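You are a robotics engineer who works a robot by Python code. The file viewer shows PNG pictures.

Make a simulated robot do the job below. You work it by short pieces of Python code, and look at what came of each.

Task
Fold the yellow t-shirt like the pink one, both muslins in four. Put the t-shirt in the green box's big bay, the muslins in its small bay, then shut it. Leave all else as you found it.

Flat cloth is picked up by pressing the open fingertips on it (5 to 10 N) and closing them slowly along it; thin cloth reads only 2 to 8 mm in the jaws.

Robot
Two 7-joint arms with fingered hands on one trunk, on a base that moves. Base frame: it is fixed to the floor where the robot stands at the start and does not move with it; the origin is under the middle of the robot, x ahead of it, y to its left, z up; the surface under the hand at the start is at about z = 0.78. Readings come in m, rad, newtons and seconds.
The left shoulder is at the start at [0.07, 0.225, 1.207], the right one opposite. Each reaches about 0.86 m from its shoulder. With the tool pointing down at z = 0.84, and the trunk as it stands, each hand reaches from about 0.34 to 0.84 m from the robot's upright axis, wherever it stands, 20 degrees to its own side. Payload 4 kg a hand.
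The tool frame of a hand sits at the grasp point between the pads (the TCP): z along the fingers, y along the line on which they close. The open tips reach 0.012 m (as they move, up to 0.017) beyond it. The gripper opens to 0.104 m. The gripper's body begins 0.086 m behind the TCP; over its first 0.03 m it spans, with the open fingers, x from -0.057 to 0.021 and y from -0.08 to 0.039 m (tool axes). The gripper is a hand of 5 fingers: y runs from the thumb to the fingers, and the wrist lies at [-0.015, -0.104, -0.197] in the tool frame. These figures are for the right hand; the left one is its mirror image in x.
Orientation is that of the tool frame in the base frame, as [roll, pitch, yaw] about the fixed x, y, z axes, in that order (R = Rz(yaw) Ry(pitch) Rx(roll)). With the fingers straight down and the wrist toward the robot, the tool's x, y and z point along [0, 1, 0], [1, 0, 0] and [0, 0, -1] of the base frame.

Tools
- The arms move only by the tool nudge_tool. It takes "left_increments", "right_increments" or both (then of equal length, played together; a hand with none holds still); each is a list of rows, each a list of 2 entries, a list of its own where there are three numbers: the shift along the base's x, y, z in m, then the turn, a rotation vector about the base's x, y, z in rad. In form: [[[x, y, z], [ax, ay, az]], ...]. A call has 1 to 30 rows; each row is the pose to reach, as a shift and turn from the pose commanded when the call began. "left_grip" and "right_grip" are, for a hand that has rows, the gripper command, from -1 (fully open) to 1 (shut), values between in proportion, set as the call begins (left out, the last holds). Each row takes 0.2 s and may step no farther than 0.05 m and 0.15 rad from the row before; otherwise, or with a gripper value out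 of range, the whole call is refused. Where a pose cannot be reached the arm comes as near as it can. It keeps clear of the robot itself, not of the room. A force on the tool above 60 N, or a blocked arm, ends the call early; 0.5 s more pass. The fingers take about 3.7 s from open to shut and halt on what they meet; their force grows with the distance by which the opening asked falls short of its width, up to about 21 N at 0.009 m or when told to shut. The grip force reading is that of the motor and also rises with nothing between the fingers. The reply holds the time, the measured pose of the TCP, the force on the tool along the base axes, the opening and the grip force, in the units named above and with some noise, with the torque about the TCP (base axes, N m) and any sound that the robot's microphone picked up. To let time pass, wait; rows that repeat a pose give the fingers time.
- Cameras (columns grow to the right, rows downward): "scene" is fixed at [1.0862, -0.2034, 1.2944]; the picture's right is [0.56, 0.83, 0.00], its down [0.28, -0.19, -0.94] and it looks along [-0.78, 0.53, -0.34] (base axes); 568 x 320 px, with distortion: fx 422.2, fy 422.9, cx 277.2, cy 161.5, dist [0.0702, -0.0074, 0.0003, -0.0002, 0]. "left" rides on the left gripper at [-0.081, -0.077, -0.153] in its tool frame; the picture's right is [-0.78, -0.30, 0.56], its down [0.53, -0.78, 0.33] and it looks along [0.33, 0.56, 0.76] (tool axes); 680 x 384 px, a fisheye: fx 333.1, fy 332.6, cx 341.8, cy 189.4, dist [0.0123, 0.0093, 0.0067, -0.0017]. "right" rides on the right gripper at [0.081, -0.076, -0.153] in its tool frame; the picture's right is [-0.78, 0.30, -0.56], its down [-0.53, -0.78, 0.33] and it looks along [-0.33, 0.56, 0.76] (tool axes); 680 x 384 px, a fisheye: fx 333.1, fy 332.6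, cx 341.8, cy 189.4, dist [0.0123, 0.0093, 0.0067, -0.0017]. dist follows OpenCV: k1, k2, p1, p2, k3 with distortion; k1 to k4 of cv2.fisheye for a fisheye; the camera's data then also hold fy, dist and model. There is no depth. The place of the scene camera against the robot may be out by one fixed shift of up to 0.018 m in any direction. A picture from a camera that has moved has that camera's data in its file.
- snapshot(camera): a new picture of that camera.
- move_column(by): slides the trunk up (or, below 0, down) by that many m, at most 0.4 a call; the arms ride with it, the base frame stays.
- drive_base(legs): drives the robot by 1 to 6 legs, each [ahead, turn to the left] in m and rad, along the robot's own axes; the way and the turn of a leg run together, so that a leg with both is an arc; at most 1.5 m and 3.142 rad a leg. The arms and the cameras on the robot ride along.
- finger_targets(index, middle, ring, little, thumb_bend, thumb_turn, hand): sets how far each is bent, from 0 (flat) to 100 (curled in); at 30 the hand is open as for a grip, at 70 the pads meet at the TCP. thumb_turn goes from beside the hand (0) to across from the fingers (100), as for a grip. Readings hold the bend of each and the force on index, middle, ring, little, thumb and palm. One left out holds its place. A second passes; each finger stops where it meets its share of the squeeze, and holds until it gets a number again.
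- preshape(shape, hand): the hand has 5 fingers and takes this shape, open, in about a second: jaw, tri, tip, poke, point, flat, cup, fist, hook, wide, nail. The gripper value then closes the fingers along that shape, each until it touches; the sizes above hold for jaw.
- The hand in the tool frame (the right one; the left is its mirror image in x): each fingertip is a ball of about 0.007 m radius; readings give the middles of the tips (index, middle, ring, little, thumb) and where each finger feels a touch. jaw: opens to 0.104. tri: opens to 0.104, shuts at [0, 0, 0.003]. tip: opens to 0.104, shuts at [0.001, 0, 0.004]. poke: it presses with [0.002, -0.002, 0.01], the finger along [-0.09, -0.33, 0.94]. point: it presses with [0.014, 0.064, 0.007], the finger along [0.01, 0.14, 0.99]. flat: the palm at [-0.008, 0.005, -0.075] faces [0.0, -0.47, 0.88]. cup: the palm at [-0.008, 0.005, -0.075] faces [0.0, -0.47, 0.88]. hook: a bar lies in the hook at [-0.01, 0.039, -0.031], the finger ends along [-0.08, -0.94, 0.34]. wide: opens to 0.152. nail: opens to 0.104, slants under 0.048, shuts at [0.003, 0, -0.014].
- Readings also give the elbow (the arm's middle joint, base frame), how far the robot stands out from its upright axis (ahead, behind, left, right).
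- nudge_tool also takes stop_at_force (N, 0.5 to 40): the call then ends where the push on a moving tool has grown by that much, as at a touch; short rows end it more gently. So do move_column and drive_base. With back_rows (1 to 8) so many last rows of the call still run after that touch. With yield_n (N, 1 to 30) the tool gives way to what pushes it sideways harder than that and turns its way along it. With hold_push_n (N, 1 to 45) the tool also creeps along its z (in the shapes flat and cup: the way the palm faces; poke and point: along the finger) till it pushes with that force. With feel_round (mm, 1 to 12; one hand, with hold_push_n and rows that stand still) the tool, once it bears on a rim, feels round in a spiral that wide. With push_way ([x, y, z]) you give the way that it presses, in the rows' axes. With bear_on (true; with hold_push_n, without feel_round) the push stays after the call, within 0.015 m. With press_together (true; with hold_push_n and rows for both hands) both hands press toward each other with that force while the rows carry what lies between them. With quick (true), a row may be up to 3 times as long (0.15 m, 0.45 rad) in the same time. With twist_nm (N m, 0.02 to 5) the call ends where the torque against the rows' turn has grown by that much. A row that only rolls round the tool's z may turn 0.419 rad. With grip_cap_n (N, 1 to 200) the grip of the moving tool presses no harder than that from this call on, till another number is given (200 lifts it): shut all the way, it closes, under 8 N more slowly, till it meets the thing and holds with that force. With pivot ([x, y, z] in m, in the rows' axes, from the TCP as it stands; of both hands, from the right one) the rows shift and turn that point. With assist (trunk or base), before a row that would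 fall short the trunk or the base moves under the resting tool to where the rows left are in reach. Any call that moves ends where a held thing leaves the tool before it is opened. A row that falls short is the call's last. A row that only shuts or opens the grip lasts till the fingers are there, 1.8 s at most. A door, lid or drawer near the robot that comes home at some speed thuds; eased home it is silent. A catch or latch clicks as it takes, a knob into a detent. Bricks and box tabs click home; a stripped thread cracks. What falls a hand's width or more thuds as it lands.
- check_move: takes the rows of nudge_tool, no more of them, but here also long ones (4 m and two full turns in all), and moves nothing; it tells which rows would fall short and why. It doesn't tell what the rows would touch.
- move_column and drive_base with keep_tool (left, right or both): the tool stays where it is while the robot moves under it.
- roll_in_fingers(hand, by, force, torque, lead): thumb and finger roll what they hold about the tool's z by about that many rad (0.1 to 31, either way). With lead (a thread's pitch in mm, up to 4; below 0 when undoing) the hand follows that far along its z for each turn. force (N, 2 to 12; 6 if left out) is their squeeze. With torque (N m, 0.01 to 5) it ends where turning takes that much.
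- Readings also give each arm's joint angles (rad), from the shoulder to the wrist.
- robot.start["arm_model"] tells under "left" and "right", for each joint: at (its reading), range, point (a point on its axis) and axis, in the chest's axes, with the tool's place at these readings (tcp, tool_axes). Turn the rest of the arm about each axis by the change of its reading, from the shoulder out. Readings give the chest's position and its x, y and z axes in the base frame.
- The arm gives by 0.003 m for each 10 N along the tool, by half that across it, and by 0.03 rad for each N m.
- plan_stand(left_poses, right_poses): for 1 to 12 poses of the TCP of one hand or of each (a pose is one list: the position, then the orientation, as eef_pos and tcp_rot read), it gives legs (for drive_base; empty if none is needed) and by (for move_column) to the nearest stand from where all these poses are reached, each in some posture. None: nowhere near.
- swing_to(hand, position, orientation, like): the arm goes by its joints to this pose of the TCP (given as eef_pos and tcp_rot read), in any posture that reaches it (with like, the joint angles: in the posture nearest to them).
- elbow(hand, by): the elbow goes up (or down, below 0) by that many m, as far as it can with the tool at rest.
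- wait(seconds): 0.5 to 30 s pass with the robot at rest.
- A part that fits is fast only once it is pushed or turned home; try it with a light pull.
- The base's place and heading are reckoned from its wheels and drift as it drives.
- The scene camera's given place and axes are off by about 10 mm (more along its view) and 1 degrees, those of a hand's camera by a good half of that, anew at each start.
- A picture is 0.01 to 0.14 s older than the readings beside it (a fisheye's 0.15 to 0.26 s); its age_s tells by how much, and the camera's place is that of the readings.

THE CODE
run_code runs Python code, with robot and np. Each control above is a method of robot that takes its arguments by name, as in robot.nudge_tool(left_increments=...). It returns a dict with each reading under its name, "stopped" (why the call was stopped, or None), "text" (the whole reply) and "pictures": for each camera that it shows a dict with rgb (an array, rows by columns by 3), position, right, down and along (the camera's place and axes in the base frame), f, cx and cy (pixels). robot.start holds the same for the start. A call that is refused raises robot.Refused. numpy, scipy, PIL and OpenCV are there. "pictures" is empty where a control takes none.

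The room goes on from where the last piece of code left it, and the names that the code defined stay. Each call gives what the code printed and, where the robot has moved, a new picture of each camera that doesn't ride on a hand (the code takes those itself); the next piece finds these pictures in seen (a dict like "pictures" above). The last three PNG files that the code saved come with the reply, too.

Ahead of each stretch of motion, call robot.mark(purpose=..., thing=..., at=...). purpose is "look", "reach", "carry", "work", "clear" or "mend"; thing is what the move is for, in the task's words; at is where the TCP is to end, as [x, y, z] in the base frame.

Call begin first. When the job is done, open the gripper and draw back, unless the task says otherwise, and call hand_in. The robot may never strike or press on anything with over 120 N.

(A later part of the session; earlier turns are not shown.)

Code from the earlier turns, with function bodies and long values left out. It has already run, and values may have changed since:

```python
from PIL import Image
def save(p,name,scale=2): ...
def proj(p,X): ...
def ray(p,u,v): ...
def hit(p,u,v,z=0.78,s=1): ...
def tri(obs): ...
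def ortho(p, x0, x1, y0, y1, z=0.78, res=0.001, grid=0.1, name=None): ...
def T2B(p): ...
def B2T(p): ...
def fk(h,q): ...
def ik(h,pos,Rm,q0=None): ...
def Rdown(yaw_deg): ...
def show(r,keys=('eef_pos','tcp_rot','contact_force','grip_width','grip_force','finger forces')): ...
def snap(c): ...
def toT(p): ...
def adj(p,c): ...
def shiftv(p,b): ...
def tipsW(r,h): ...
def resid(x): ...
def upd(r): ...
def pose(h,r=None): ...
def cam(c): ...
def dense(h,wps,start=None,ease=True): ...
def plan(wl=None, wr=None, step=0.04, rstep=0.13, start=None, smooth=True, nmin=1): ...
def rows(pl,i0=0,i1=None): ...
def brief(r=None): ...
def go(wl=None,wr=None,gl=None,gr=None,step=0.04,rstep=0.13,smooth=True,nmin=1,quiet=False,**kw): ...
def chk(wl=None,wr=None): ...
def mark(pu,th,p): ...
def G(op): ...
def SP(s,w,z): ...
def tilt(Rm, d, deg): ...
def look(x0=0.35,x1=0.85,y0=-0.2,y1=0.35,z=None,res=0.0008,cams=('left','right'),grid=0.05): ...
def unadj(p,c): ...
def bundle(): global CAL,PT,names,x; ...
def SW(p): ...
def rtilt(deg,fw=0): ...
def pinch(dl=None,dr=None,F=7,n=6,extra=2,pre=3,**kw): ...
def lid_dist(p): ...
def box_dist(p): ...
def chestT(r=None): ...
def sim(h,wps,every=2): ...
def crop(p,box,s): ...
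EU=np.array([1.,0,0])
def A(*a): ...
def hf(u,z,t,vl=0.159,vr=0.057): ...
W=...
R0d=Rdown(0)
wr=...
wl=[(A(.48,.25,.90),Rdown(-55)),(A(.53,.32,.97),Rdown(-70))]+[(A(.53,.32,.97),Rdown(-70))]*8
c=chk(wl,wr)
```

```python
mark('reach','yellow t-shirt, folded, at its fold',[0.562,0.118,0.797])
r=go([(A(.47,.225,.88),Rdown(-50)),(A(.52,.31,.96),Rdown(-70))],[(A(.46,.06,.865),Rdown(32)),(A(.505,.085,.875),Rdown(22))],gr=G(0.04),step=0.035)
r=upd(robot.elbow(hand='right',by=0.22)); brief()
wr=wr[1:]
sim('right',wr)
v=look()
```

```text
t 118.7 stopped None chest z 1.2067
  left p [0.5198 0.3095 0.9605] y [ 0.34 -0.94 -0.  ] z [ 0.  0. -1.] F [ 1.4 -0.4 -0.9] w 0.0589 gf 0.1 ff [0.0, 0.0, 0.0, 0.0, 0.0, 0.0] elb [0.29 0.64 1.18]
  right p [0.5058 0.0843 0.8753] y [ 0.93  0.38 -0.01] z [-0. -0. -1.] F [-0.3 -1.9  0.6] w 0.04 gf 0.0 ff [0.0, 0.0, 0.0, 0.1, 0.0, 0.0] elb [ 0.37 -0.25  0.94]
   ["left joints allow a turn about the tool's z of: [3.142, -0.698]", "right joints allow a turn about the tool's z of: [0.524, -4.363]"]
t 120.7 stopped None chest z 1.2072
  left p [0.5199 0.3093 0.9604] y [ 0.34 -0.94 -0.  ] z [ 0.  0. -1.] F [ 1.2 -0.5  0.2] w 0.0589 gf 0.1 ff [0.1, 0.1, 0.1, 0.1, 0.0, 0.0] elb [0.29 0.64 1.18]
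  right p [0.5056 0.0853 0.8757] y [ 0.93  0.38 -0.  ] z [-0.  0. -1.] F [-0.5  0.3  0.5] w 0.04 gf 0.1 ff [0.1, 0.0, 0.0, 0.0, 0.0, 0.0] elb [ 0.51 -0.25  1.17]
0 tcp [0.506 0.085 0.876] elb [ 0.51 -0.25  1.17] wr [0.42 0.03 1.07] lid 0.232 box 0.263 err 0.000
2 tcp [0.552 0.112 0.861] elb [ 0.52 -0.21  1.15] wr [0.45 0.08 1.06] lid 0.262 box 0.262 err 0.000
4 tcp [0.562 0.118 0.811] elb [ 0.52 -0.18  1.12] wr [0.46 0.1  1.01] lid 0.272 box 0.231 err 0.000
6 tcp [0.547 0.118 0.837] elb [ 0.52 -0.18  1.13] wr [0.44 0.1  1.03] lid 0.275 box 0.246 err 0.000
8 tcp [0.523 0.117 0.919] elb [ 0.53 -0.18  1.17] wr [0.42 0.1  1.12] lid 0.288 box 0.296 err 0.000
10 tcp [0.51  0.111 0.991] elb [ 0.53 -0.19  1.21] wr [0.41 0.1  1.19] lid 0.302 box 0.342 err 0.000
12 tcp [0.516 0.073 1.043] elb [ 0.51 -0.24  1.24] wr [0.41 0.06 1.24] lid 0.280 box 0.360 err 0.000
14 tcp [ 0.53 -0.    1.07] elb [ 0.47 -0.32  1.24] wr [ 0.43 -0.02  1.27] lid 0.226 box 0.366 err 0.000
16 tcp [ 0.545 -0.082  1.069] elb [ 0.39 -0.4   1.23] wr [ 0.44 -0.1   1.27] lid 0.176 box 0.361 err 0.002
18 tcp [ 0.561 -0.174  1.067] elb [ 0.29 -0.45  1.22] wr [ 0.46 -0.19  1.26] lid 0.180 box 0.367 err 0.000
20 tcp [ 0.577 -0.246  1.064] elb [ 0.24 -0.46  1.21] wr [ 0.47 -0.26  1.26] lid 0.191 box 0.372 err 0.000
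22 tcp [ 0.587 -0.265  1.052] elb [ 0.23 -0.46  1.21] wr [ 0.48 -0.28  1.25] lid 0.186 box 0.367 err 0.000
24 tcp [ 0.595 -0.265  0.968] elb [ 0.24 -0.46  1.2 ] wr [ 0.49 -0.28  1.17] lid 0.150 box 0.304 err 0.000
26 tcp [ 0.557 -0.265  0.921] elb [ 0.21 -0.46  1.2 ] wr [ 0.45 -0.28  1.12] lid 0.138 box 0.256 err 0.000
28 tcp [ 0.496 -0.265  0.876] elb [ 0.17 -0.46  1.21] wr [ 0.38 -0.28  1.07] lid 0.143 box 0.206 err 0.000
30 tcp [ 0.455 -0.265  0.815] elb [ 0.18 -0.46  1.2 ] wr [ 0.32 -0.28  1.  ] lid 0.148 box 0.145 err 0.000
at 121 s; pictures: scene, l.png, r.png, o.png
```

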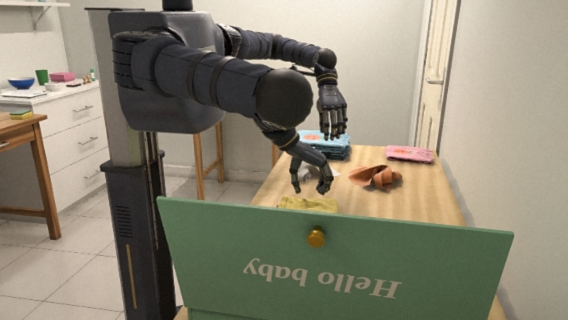

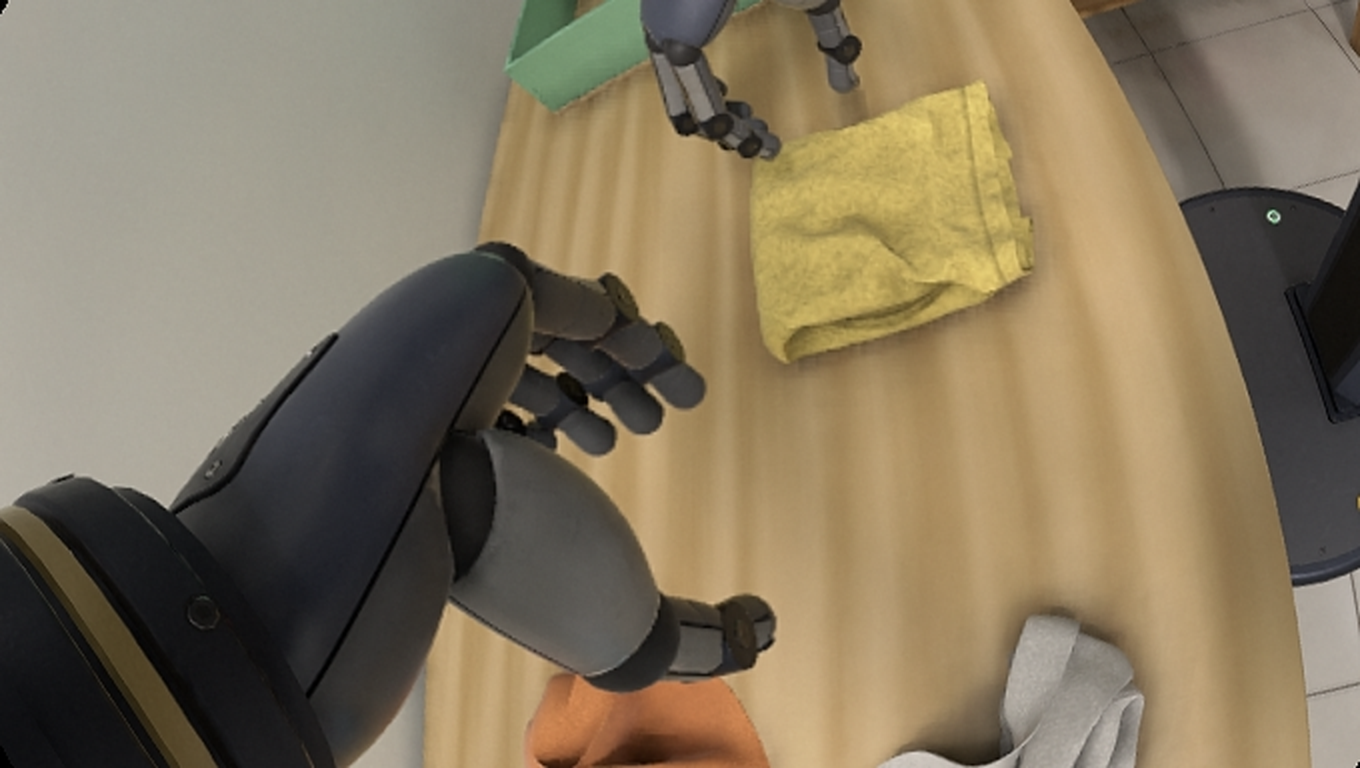

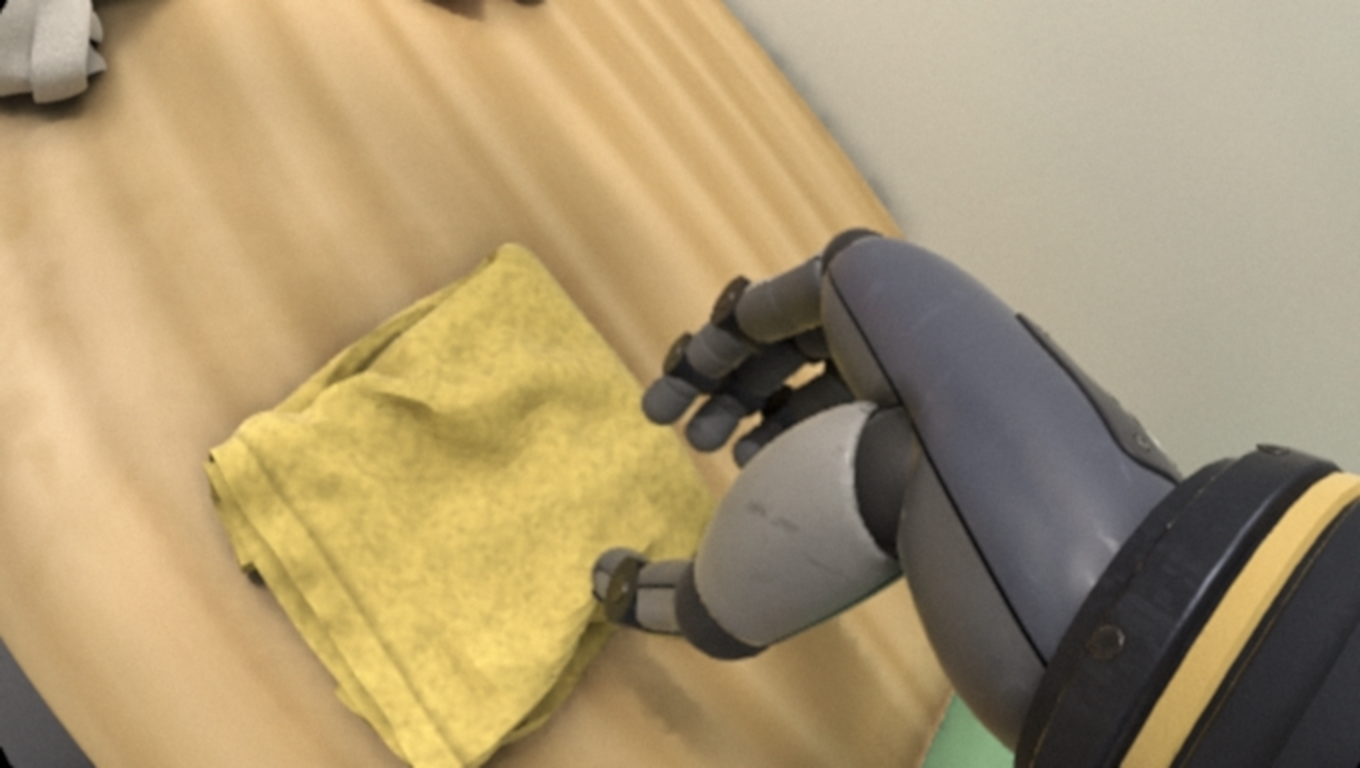

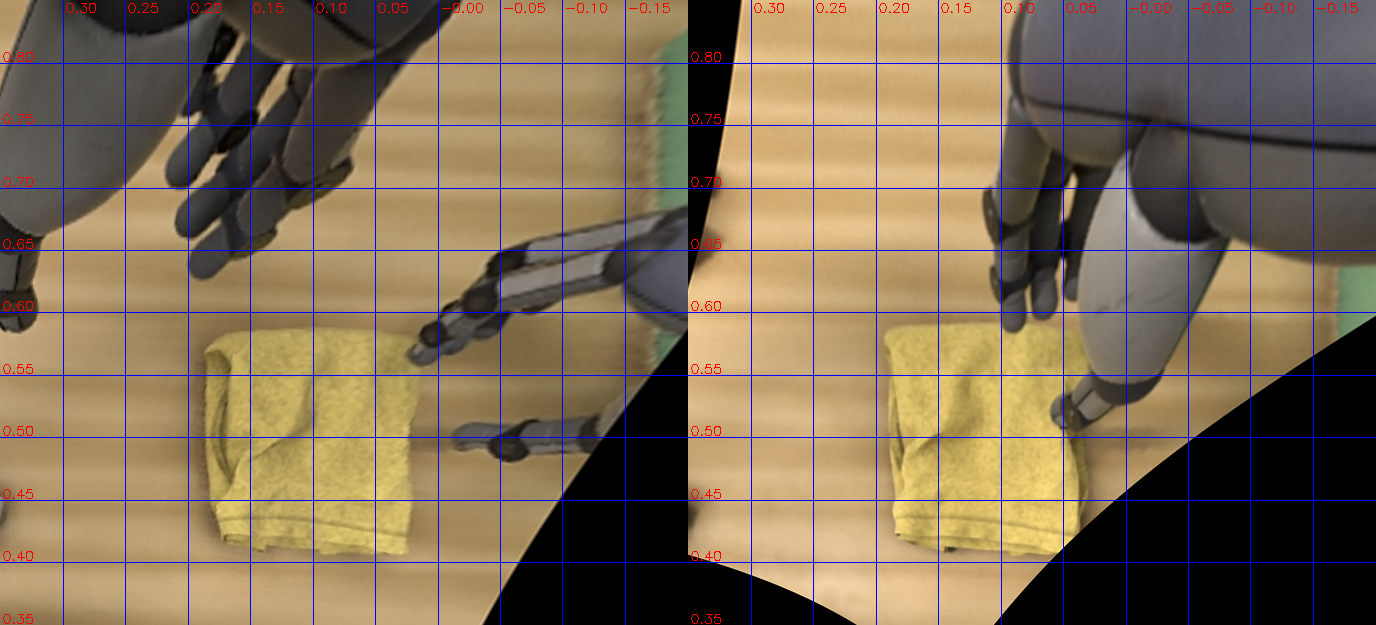

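```python
r=go([(A(.54,.29,.93),Rdown(-75))]*3,[(A(.55,.11,.85),R0d),(A(.557,.113,.82),R0d),(A(.557,.113,.801),R0d)],step=0.02,quiet=True)
mark('carry','yellow t-shirt, into the big bay',[0.455,-0.265,0.815])
r=pinch(None,A(-0.017,0,0),pre=4,n=7,F=8)
print(r['right_fingertips'])
r=go(None,[(A(.535,.113,.83),R0d),(A(.525,.113,.86),R0d)],step=0.015)
v=look()
```

```text
t 125.8 stopped None chest z 1.2066
  left p [0.5395 0.2902 0.9298] y [ 0.26 -0.97 -0.  ] z [-0. -0. -1.] F [0.6 0.2 1.5] w 0.0589 gf 0.0 ff [0.1, 0.1, 0.0, 0.0, 0.1, 0.1] elb [0.32 0.63 1.16]
  right p [0.5402 0.1132 0.798 ] y [1. 0. 0.] z [ 0. -0. -1.] F [ 0.4 -2.3  7.6] w 0.0 gf 20.6 ff [0.0, 0.1, 0.0, 0.1, 0.1, 0.0] elb [ 0.51 -0.19  1.1 ]
   ["right joints allow a turn about the tool's z of: [1.396, -1.571]"]
[[0.0076, 0.004, 0.0054], [-0.011, 0.005, 0.0041], [-0.029, 0.0014, 0.001], [-0.0426, 0.0023, -0.0123], [-0.0003, -0.0146, 0.0026]]
t 127.4 stopped None chest z 1.2075
  left p [0.5401 0.2902 0.9296] y [ 0.26 -0.97 -0.  ] z [-0.  0. -1.] F [0.2 0.1 1.8] w 0.0589 gf 0.0 ff [0.0, 0.0, 0.0, 0.0, 0.1, 0.0] elb [0.32 0.63 1.16]
  right p [0.5247 0.1124 0.8565] y [ 1.   -0.01  0.  ] z [ 0. -0. -1.] F [-1.8  0.1 -2.2] w 0.0 gf 20.5 ff [0.0, 0.0, 0.1, 0.1, 0.1, 0.1] elb [ 0.52 -0.19  1.12]
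   ["right joints allow a turn about the tool's z of: [1.222, -1.571]"]
at 128 s; pictures: scene, l.png, r.png, o.png
```

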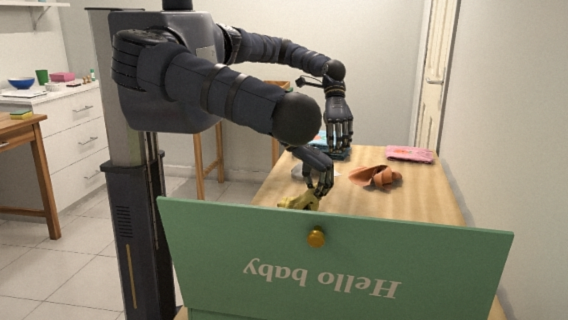

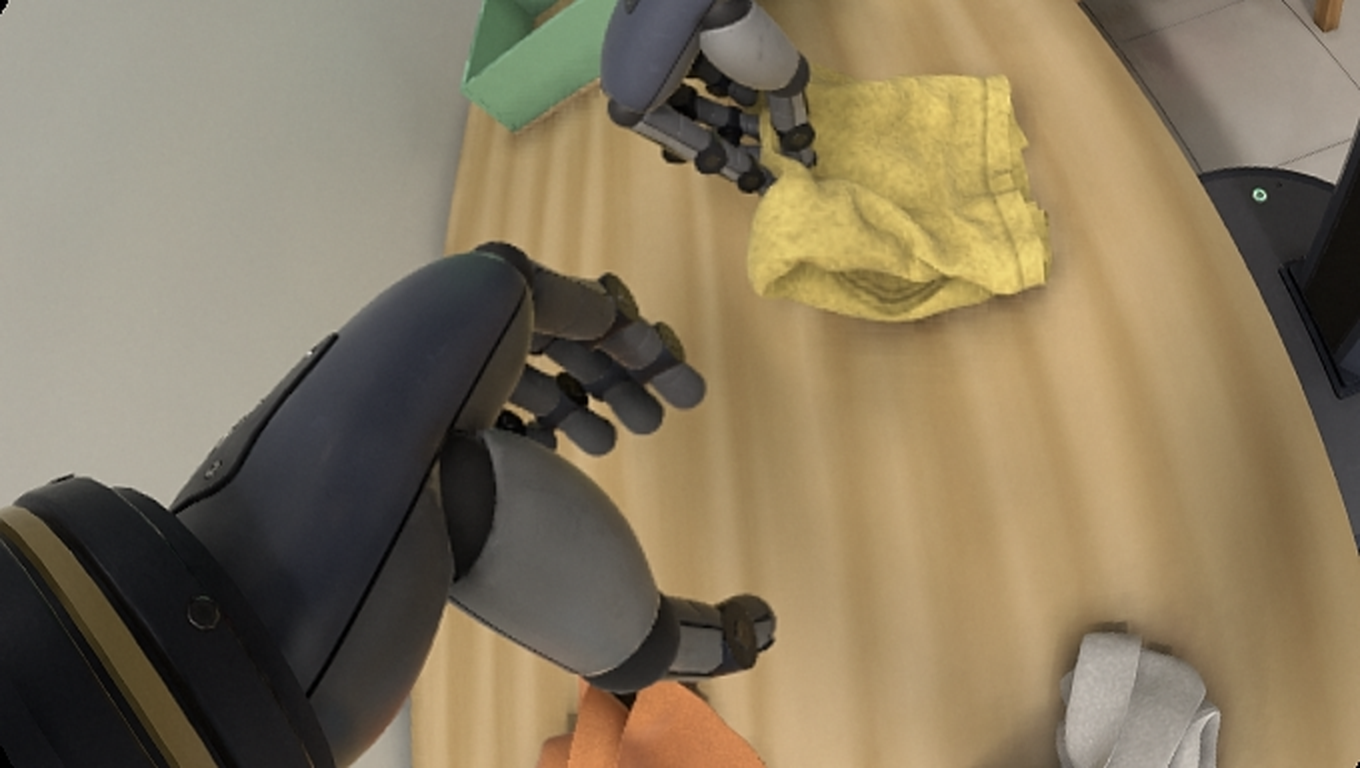

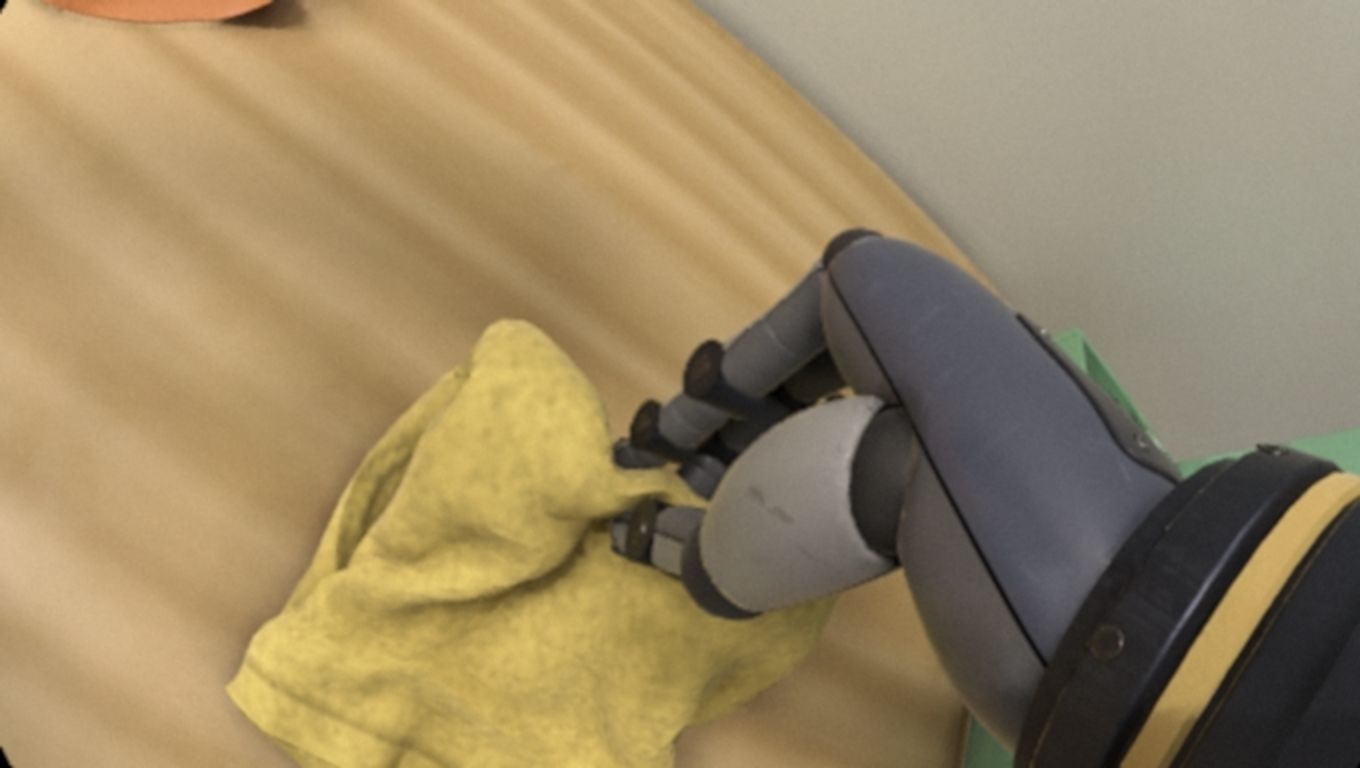

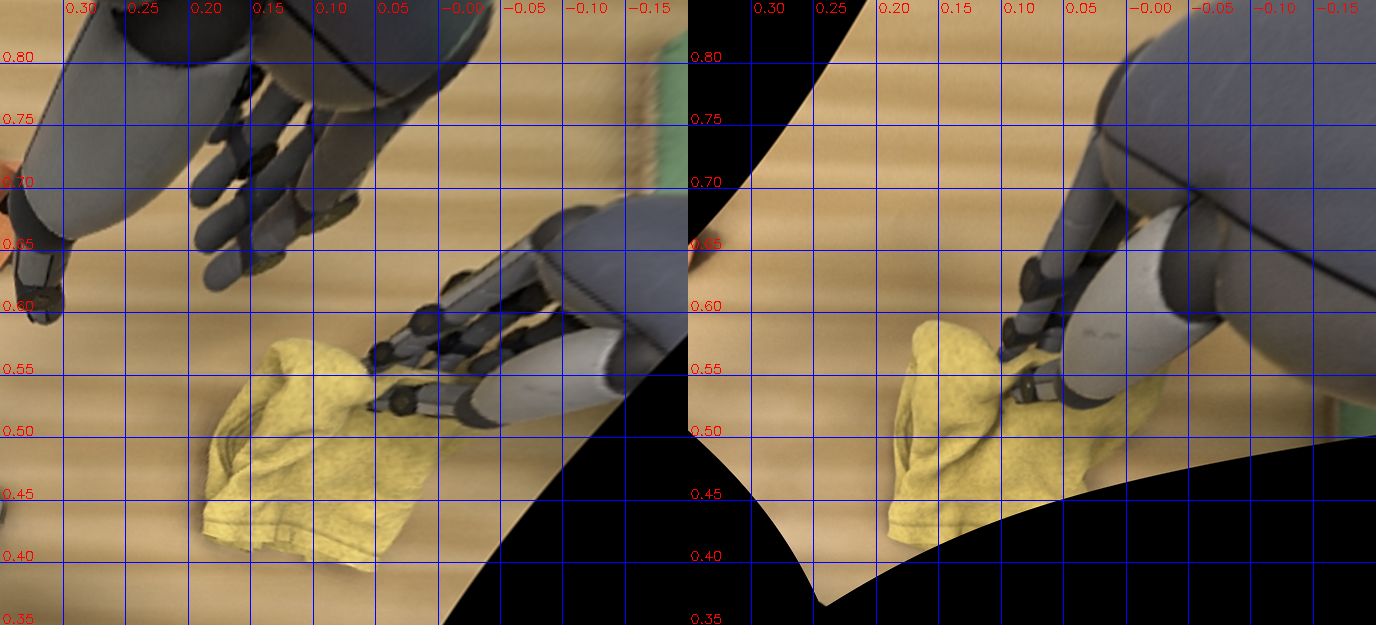

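```python
r=go(None,[(A(.505,.11,.92),R0d),(A(.50,.10,.975),R0d),(A(.515,.06,1.02),R0d)],step=0.02)
v=look()
```

```text
t 131.0 stopped None chest z 1.2059
  left p [0.5402 0.2904 0.9294] y [ 0.26 -0.97 -0.  ] z [-0. -0. -1.] F [ 0.3 -1.4 -0.1] w 0.0589 gf 0.0 ff [0.1, 0.0, 0.0, 0.0, 0.0, 0.0] elb [0.32 0.63 1.16]
  right p [0.5144 0.06   1.0201] y [ 1.  0. -0.] z [-0. -0. -1.] F [-0.1 -1.3 -0.2] w 0.0 gf 21.2 ff [0.0, 0.0, 0.1, 0.0, 0.0, 0.0] elb [ 0.51 -0.25  1.25]
   ["right joints allow a turn about the tool's z of: [1.745, -4.712]"]
at 132 s; pictures: scene, l.png, r.png, o.png
```

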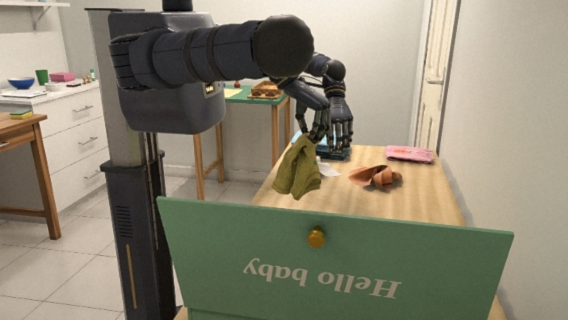

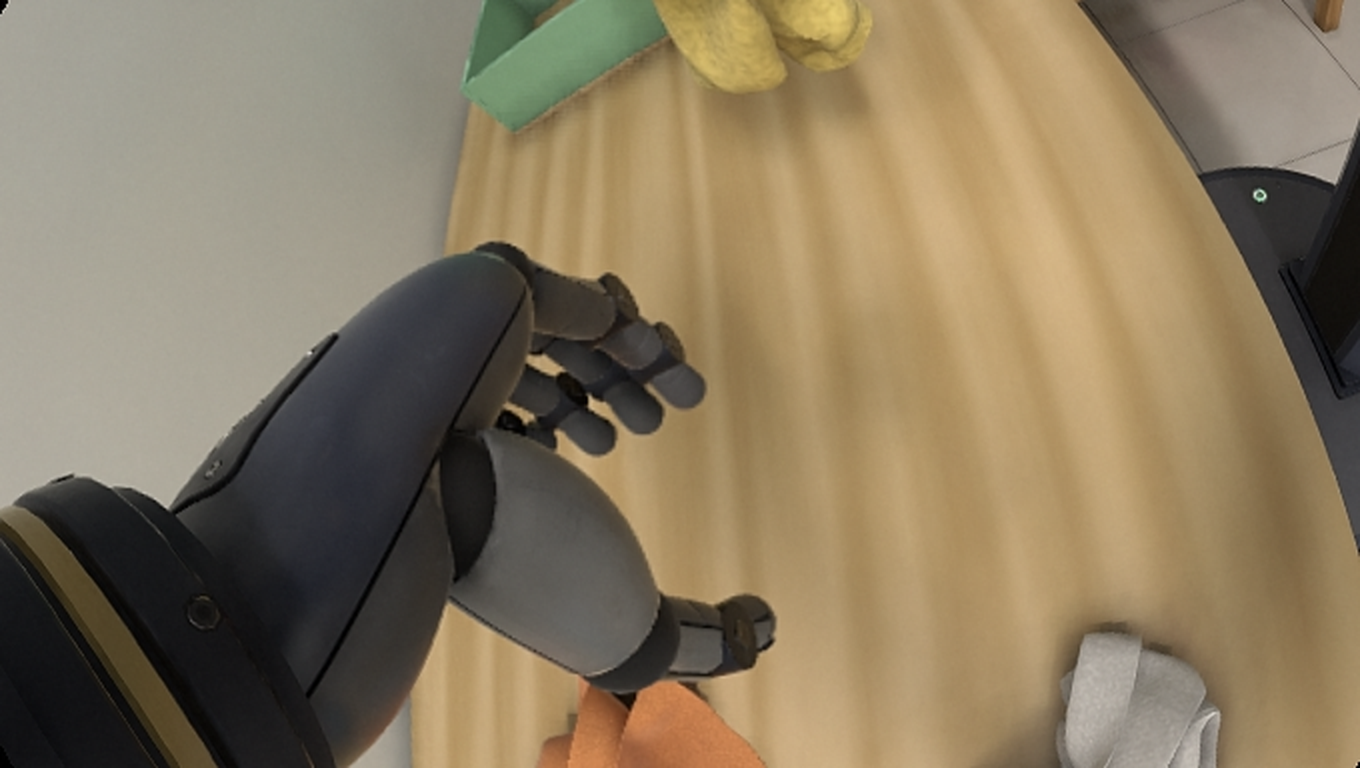

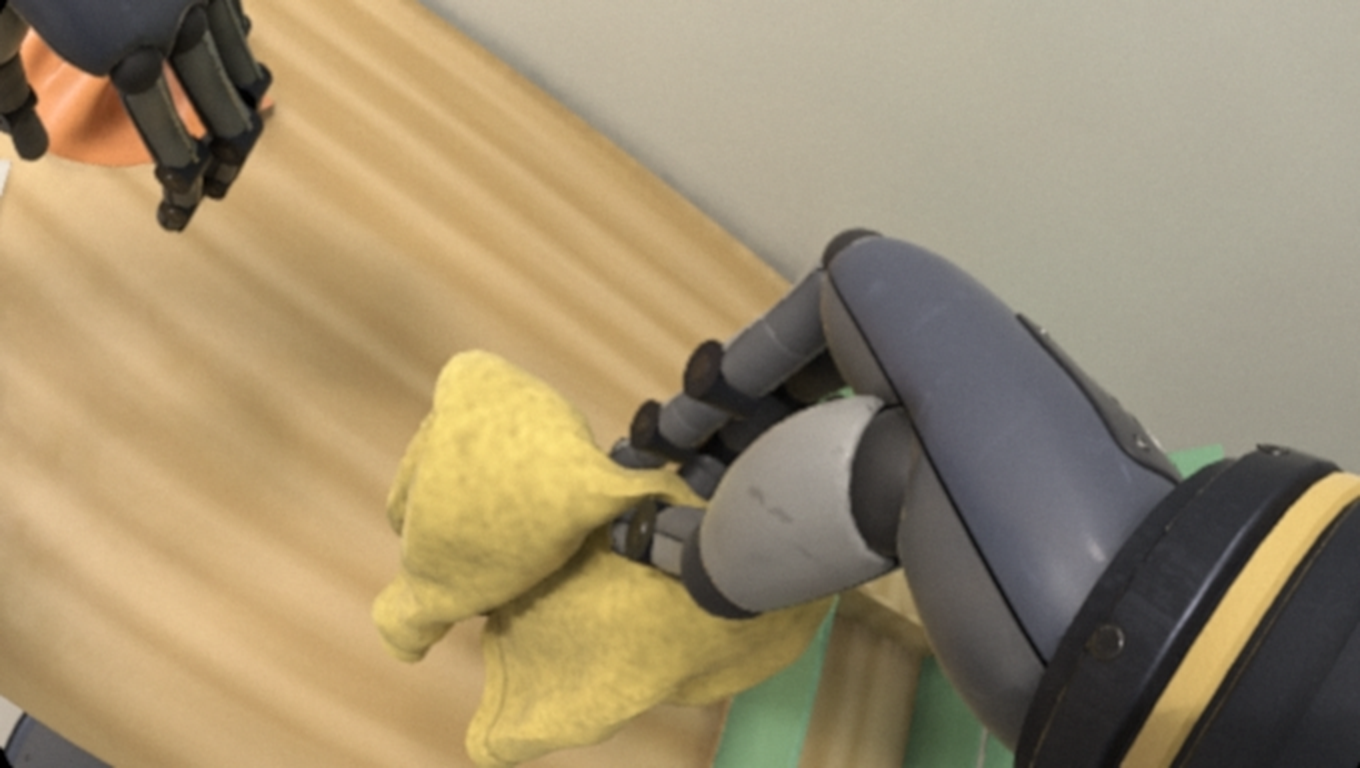

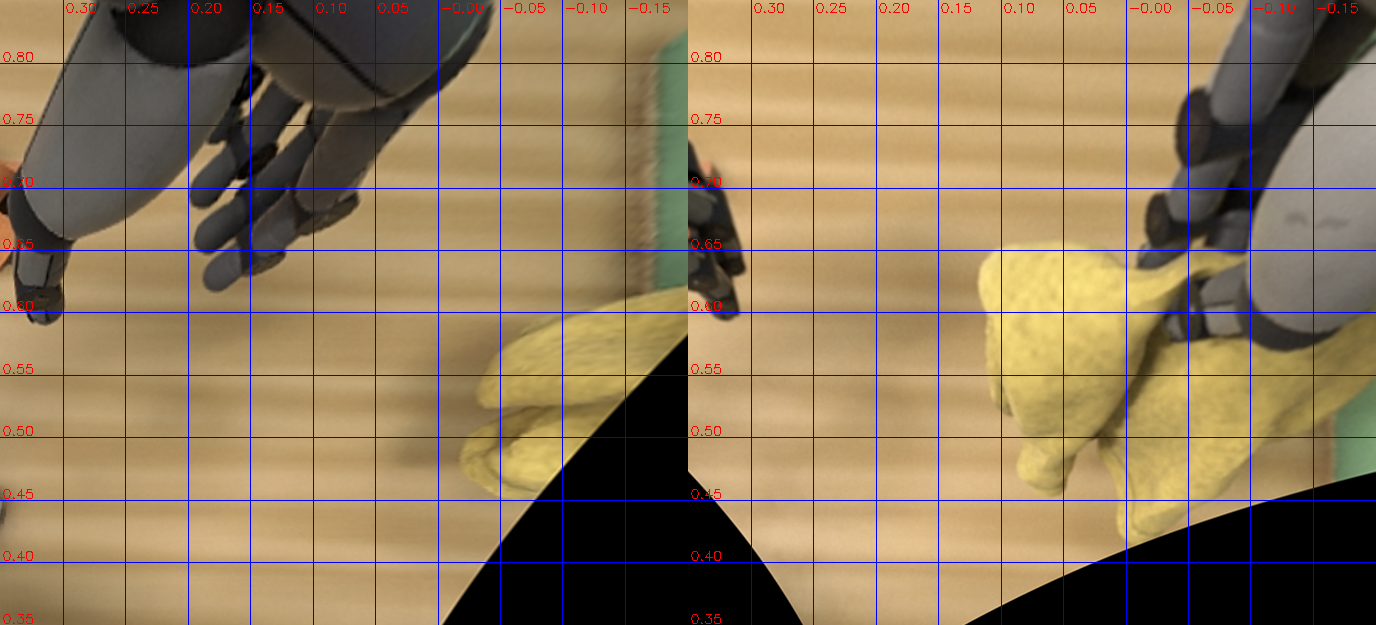

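```python
Sn=toT(seen['scene'])
Image.fromarray(crop(Sn,(250,100,370,215),8)).save('c.png')
def T0(t): return tilt(R0d,-EU,t) if t else R0d
VB=-0.268
wr=[(A(.58,-.05,1.06),T0(10)),(A(.68,-.20,1.06),T0(22)),(A(.71,VB,1.04),T0(28)),(A(.70,VB,.995),T0(35)),(A(.62,VB,.965),T0(40)),(A(.54,VB,.925),T0(40)),(A(.48,VB,.885),T0(32)),(A(.445,VB,.838),T0(15))]
c=chk(None,wr); sim('right',wr)
```

```text
every row is in reach
right fingertips at the last pose, as now bent (base frame): [[0.507, 0.116, 0.834], [0.522, 0.102, 0.834], [0.528, 0.087, 0.837], [0.536, 0.074, 0.849], [0.5, 0.098, 0.831]]
0 tcp [0.514 0.06  1.02 ] elb [ 0.51 -0.25  1.25] wr [0.41 0.05 1.22] lid 0.280 box 0.366 err 0.000
2 tcp [ 0.551 -0.003  1.051] elb [ 0.46 -0.33  1.26] wr [ 0.43 -0.02  1.24] lid 0.238 box 0.373 err 0.000
4 tcp [ 0.591 -0.067  1.06 ] elb [ 0.4  -0.39  1.25] wr [ 0.45 -0.08  1.23] lid 0.198 box 0.372 err 0.000
6 tcp [ 0.637 -0.131  1.06 ] elb [ 0.35 -0.43  1.23] wr [ 0.48 -0.15  1.22] lid 0.176 box 0.358 err 0.000
8 tcp [ 0.678 -0.196  1.06 ] elb [ 0.3  -0.44  1.22] wr [ 0.51 -0.21  1.2 ] lid 0.170 box 0.343 err 0.000
10 tcp [ 0.71  -0.268  1.041] elb [ 0.27 -0.45  1.21] wr [ 0.53 -0.28  1.17] lid 0.150 box 0.305 err 0.000
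12 tcp [ 0.681 -0.268  0.983] elb [ 0.25 -0.46  1.19] wr [ 0.48 -0.28  1.08] lid 0.116 box 0.217 err 0.000
14 tcp [ 0.602 -0.268  0.957] elb [ 0.19 -0.46  1.2 ] wr [ 0.39 -0.28  1.04] lid 0.128 box 0.179 err 0.000
16 tcp [ 0.533 -0.268  0.921] elb [ 0.17 -0.46  1.21] wr [ 0.33 -0.28  1.01] lid 0.148 box 0.155 err 0.000
18 tcp [ 0.473 -0.268  0.878] elb [ 0.15 -0.46  1.22] wr [ 0.28 -0.28  1.  ] lid 0.167 box 0.166 err 0.000
20 tcp [ 0.445 -0.268  0.838] elb [ 0.16 -0.46  1.22] wr [ 0.29 -0.28  1.  ] lid 0.164 box 0.164 err 0.000
at 133 s; pictures: scene, c.png
```

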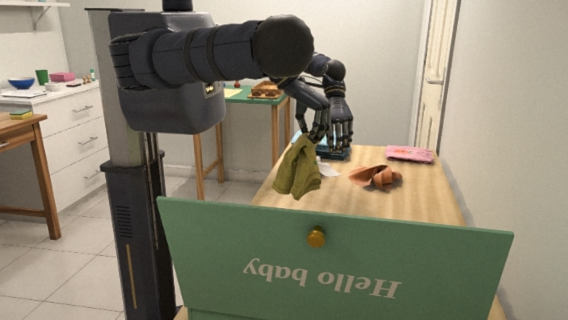

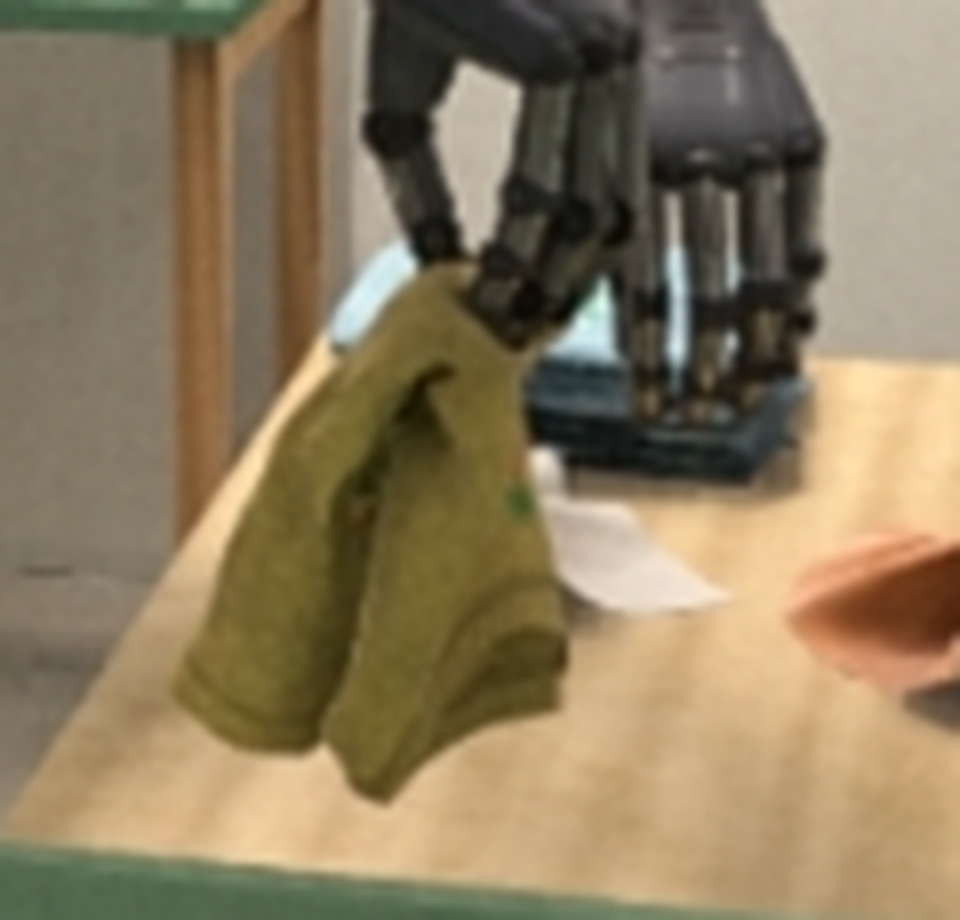

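```python
r=go(None,wr[:4],step=0.03)
print(lid_dist(B2T(r['right_elbow'])))
v=look(0.35,0.85,-0.42,-0.02,cams=('right',))
```

```text
t 136.5 stopped None chest z 1.2072
  left p [0.5402 0.2901 0.9295] y [ 0.26 -0.97 -0.  ] z [-0. -0. -1.] F [ 1.1 -1.3  0.1] w 0.0589 gf 0.0 ff [0.0, 0.0, 0.0, 0.0, 0.1, 0.0] elb [0.32 0.63 1.16]
  right p [ 0.7004 -0.2678  0.9937] y [ 0.82 -0.    0.57] z [ 0.57  0.01 -0.82] F [ 0.1  0.1 -0.5] w 0.0 gf 21.4 ff [0.0, 0.0, 0.0, 0.0, 0.0, 0.1] elb [ 0.26 -0.45  1.19]
   ["right joints allow a turn about the tool's z of: [2.269, -0.349]"]
0.18005894197260297
at 137 s; pictures: scene, r.png, o.png
```

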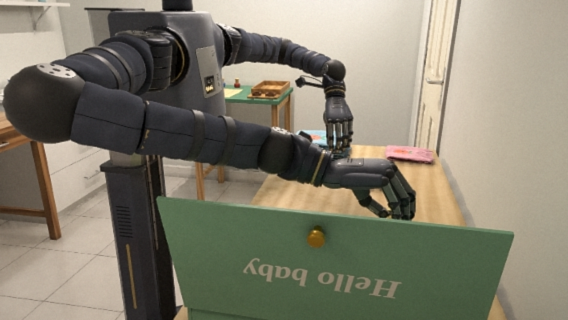

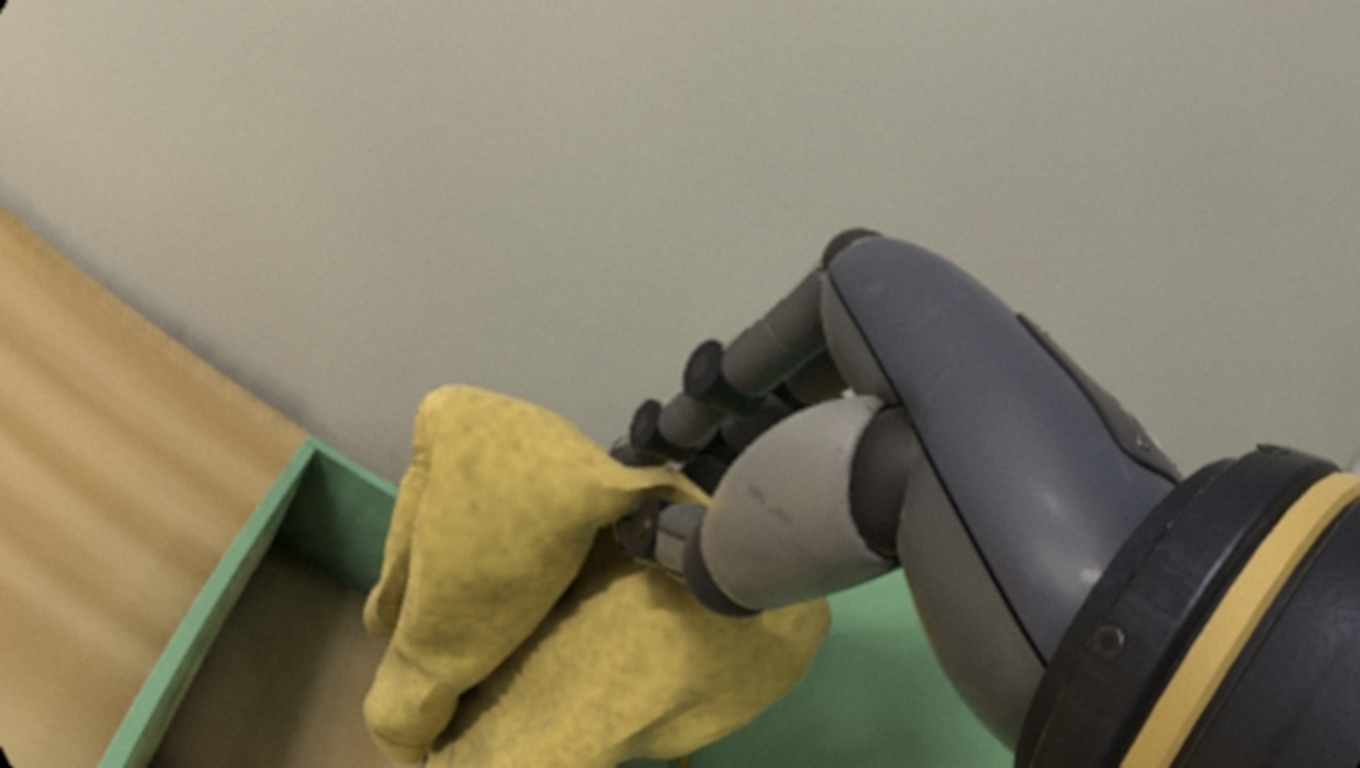

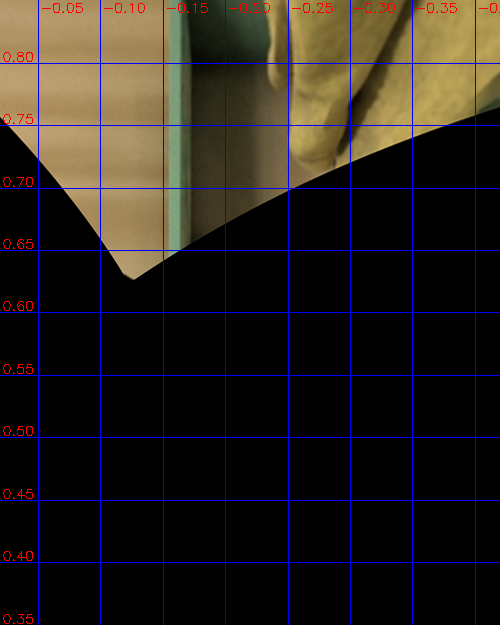

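```python
wr=[(A(.695,VB,.965),T0(36)),(A(.62,VB,.945),T0(40)),(A(.54,VB,.90),T0(38)),(A(.485,VB,.865),T0(28))]
sim('right',wr)
r=go(None,wr,step=0.02)
v=look(0.35,0.85,-0.42,-0.02,cams=('right','left'),z=0.80)
```

```text
0 tcp [ 0.7   -0.268  0.994] elb [ 0.26 -0.45  1.19] wr [ 0.5  -0.28  1.1 ] lid 0.118 box 0.233 err 0.000
2 tcp [ 0.655 -0.268  0.953] elb [ 0.24 -0.46  1.19] wr [ 0.45 -0.28  1.04] lid 0.107 box 0.180 err 0.000
4 tcp [ 0.581 -0.268  0.926] elb [ 0.2  -0.46  1.2 ] wr [ 0.38 -0.28  1.01] lid 0.126 box 0.151 err 0.000
6 tcp [ 0.517 -0.268  0.886] elb [ 0.18 -0.46  1.21] wr [ 0.32 -0.28  0.99] lid 0.146 box 0.143 err 0.000
7 tcp [ 0.485 -0.268  0.865] elb [ 0.17 -0.46  1.21] wr [ 0.3  -0.28  0.99] lid 0.157 box 0.151 err 0.000
t 141.2 stopped None chest z 1.2076
  left p [0.5399 0.29   0.9297] y [ 0.26 -0.97 -0.  ] z [-0. -0. -1.] F [ 0.7 -1.3  0. ] w 0.0589 gf 0.0 ff [0.0, 0.1, 0.1, 0.0, 0.0, 0.1] elb [0.32 0.63 1.16]
  right p [ 0.4844 -0.2687  0.866 ] y [ 0.88 -0.    0.47] z [ 0.47 -0.   -0.88] F [ 0.5  0.1 -0.6] w 0.0 gf 20.8 ff [0.1, 0.0, 0.1, 0.1, 0.0, 0.0] elb [ 0.17 -0.46  1.21]
   ["right joints allow a turn about the tool's z of: [1.396, -0.698]"]
at 142 s; pictures: scene, r.png, l.png, o.png
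```

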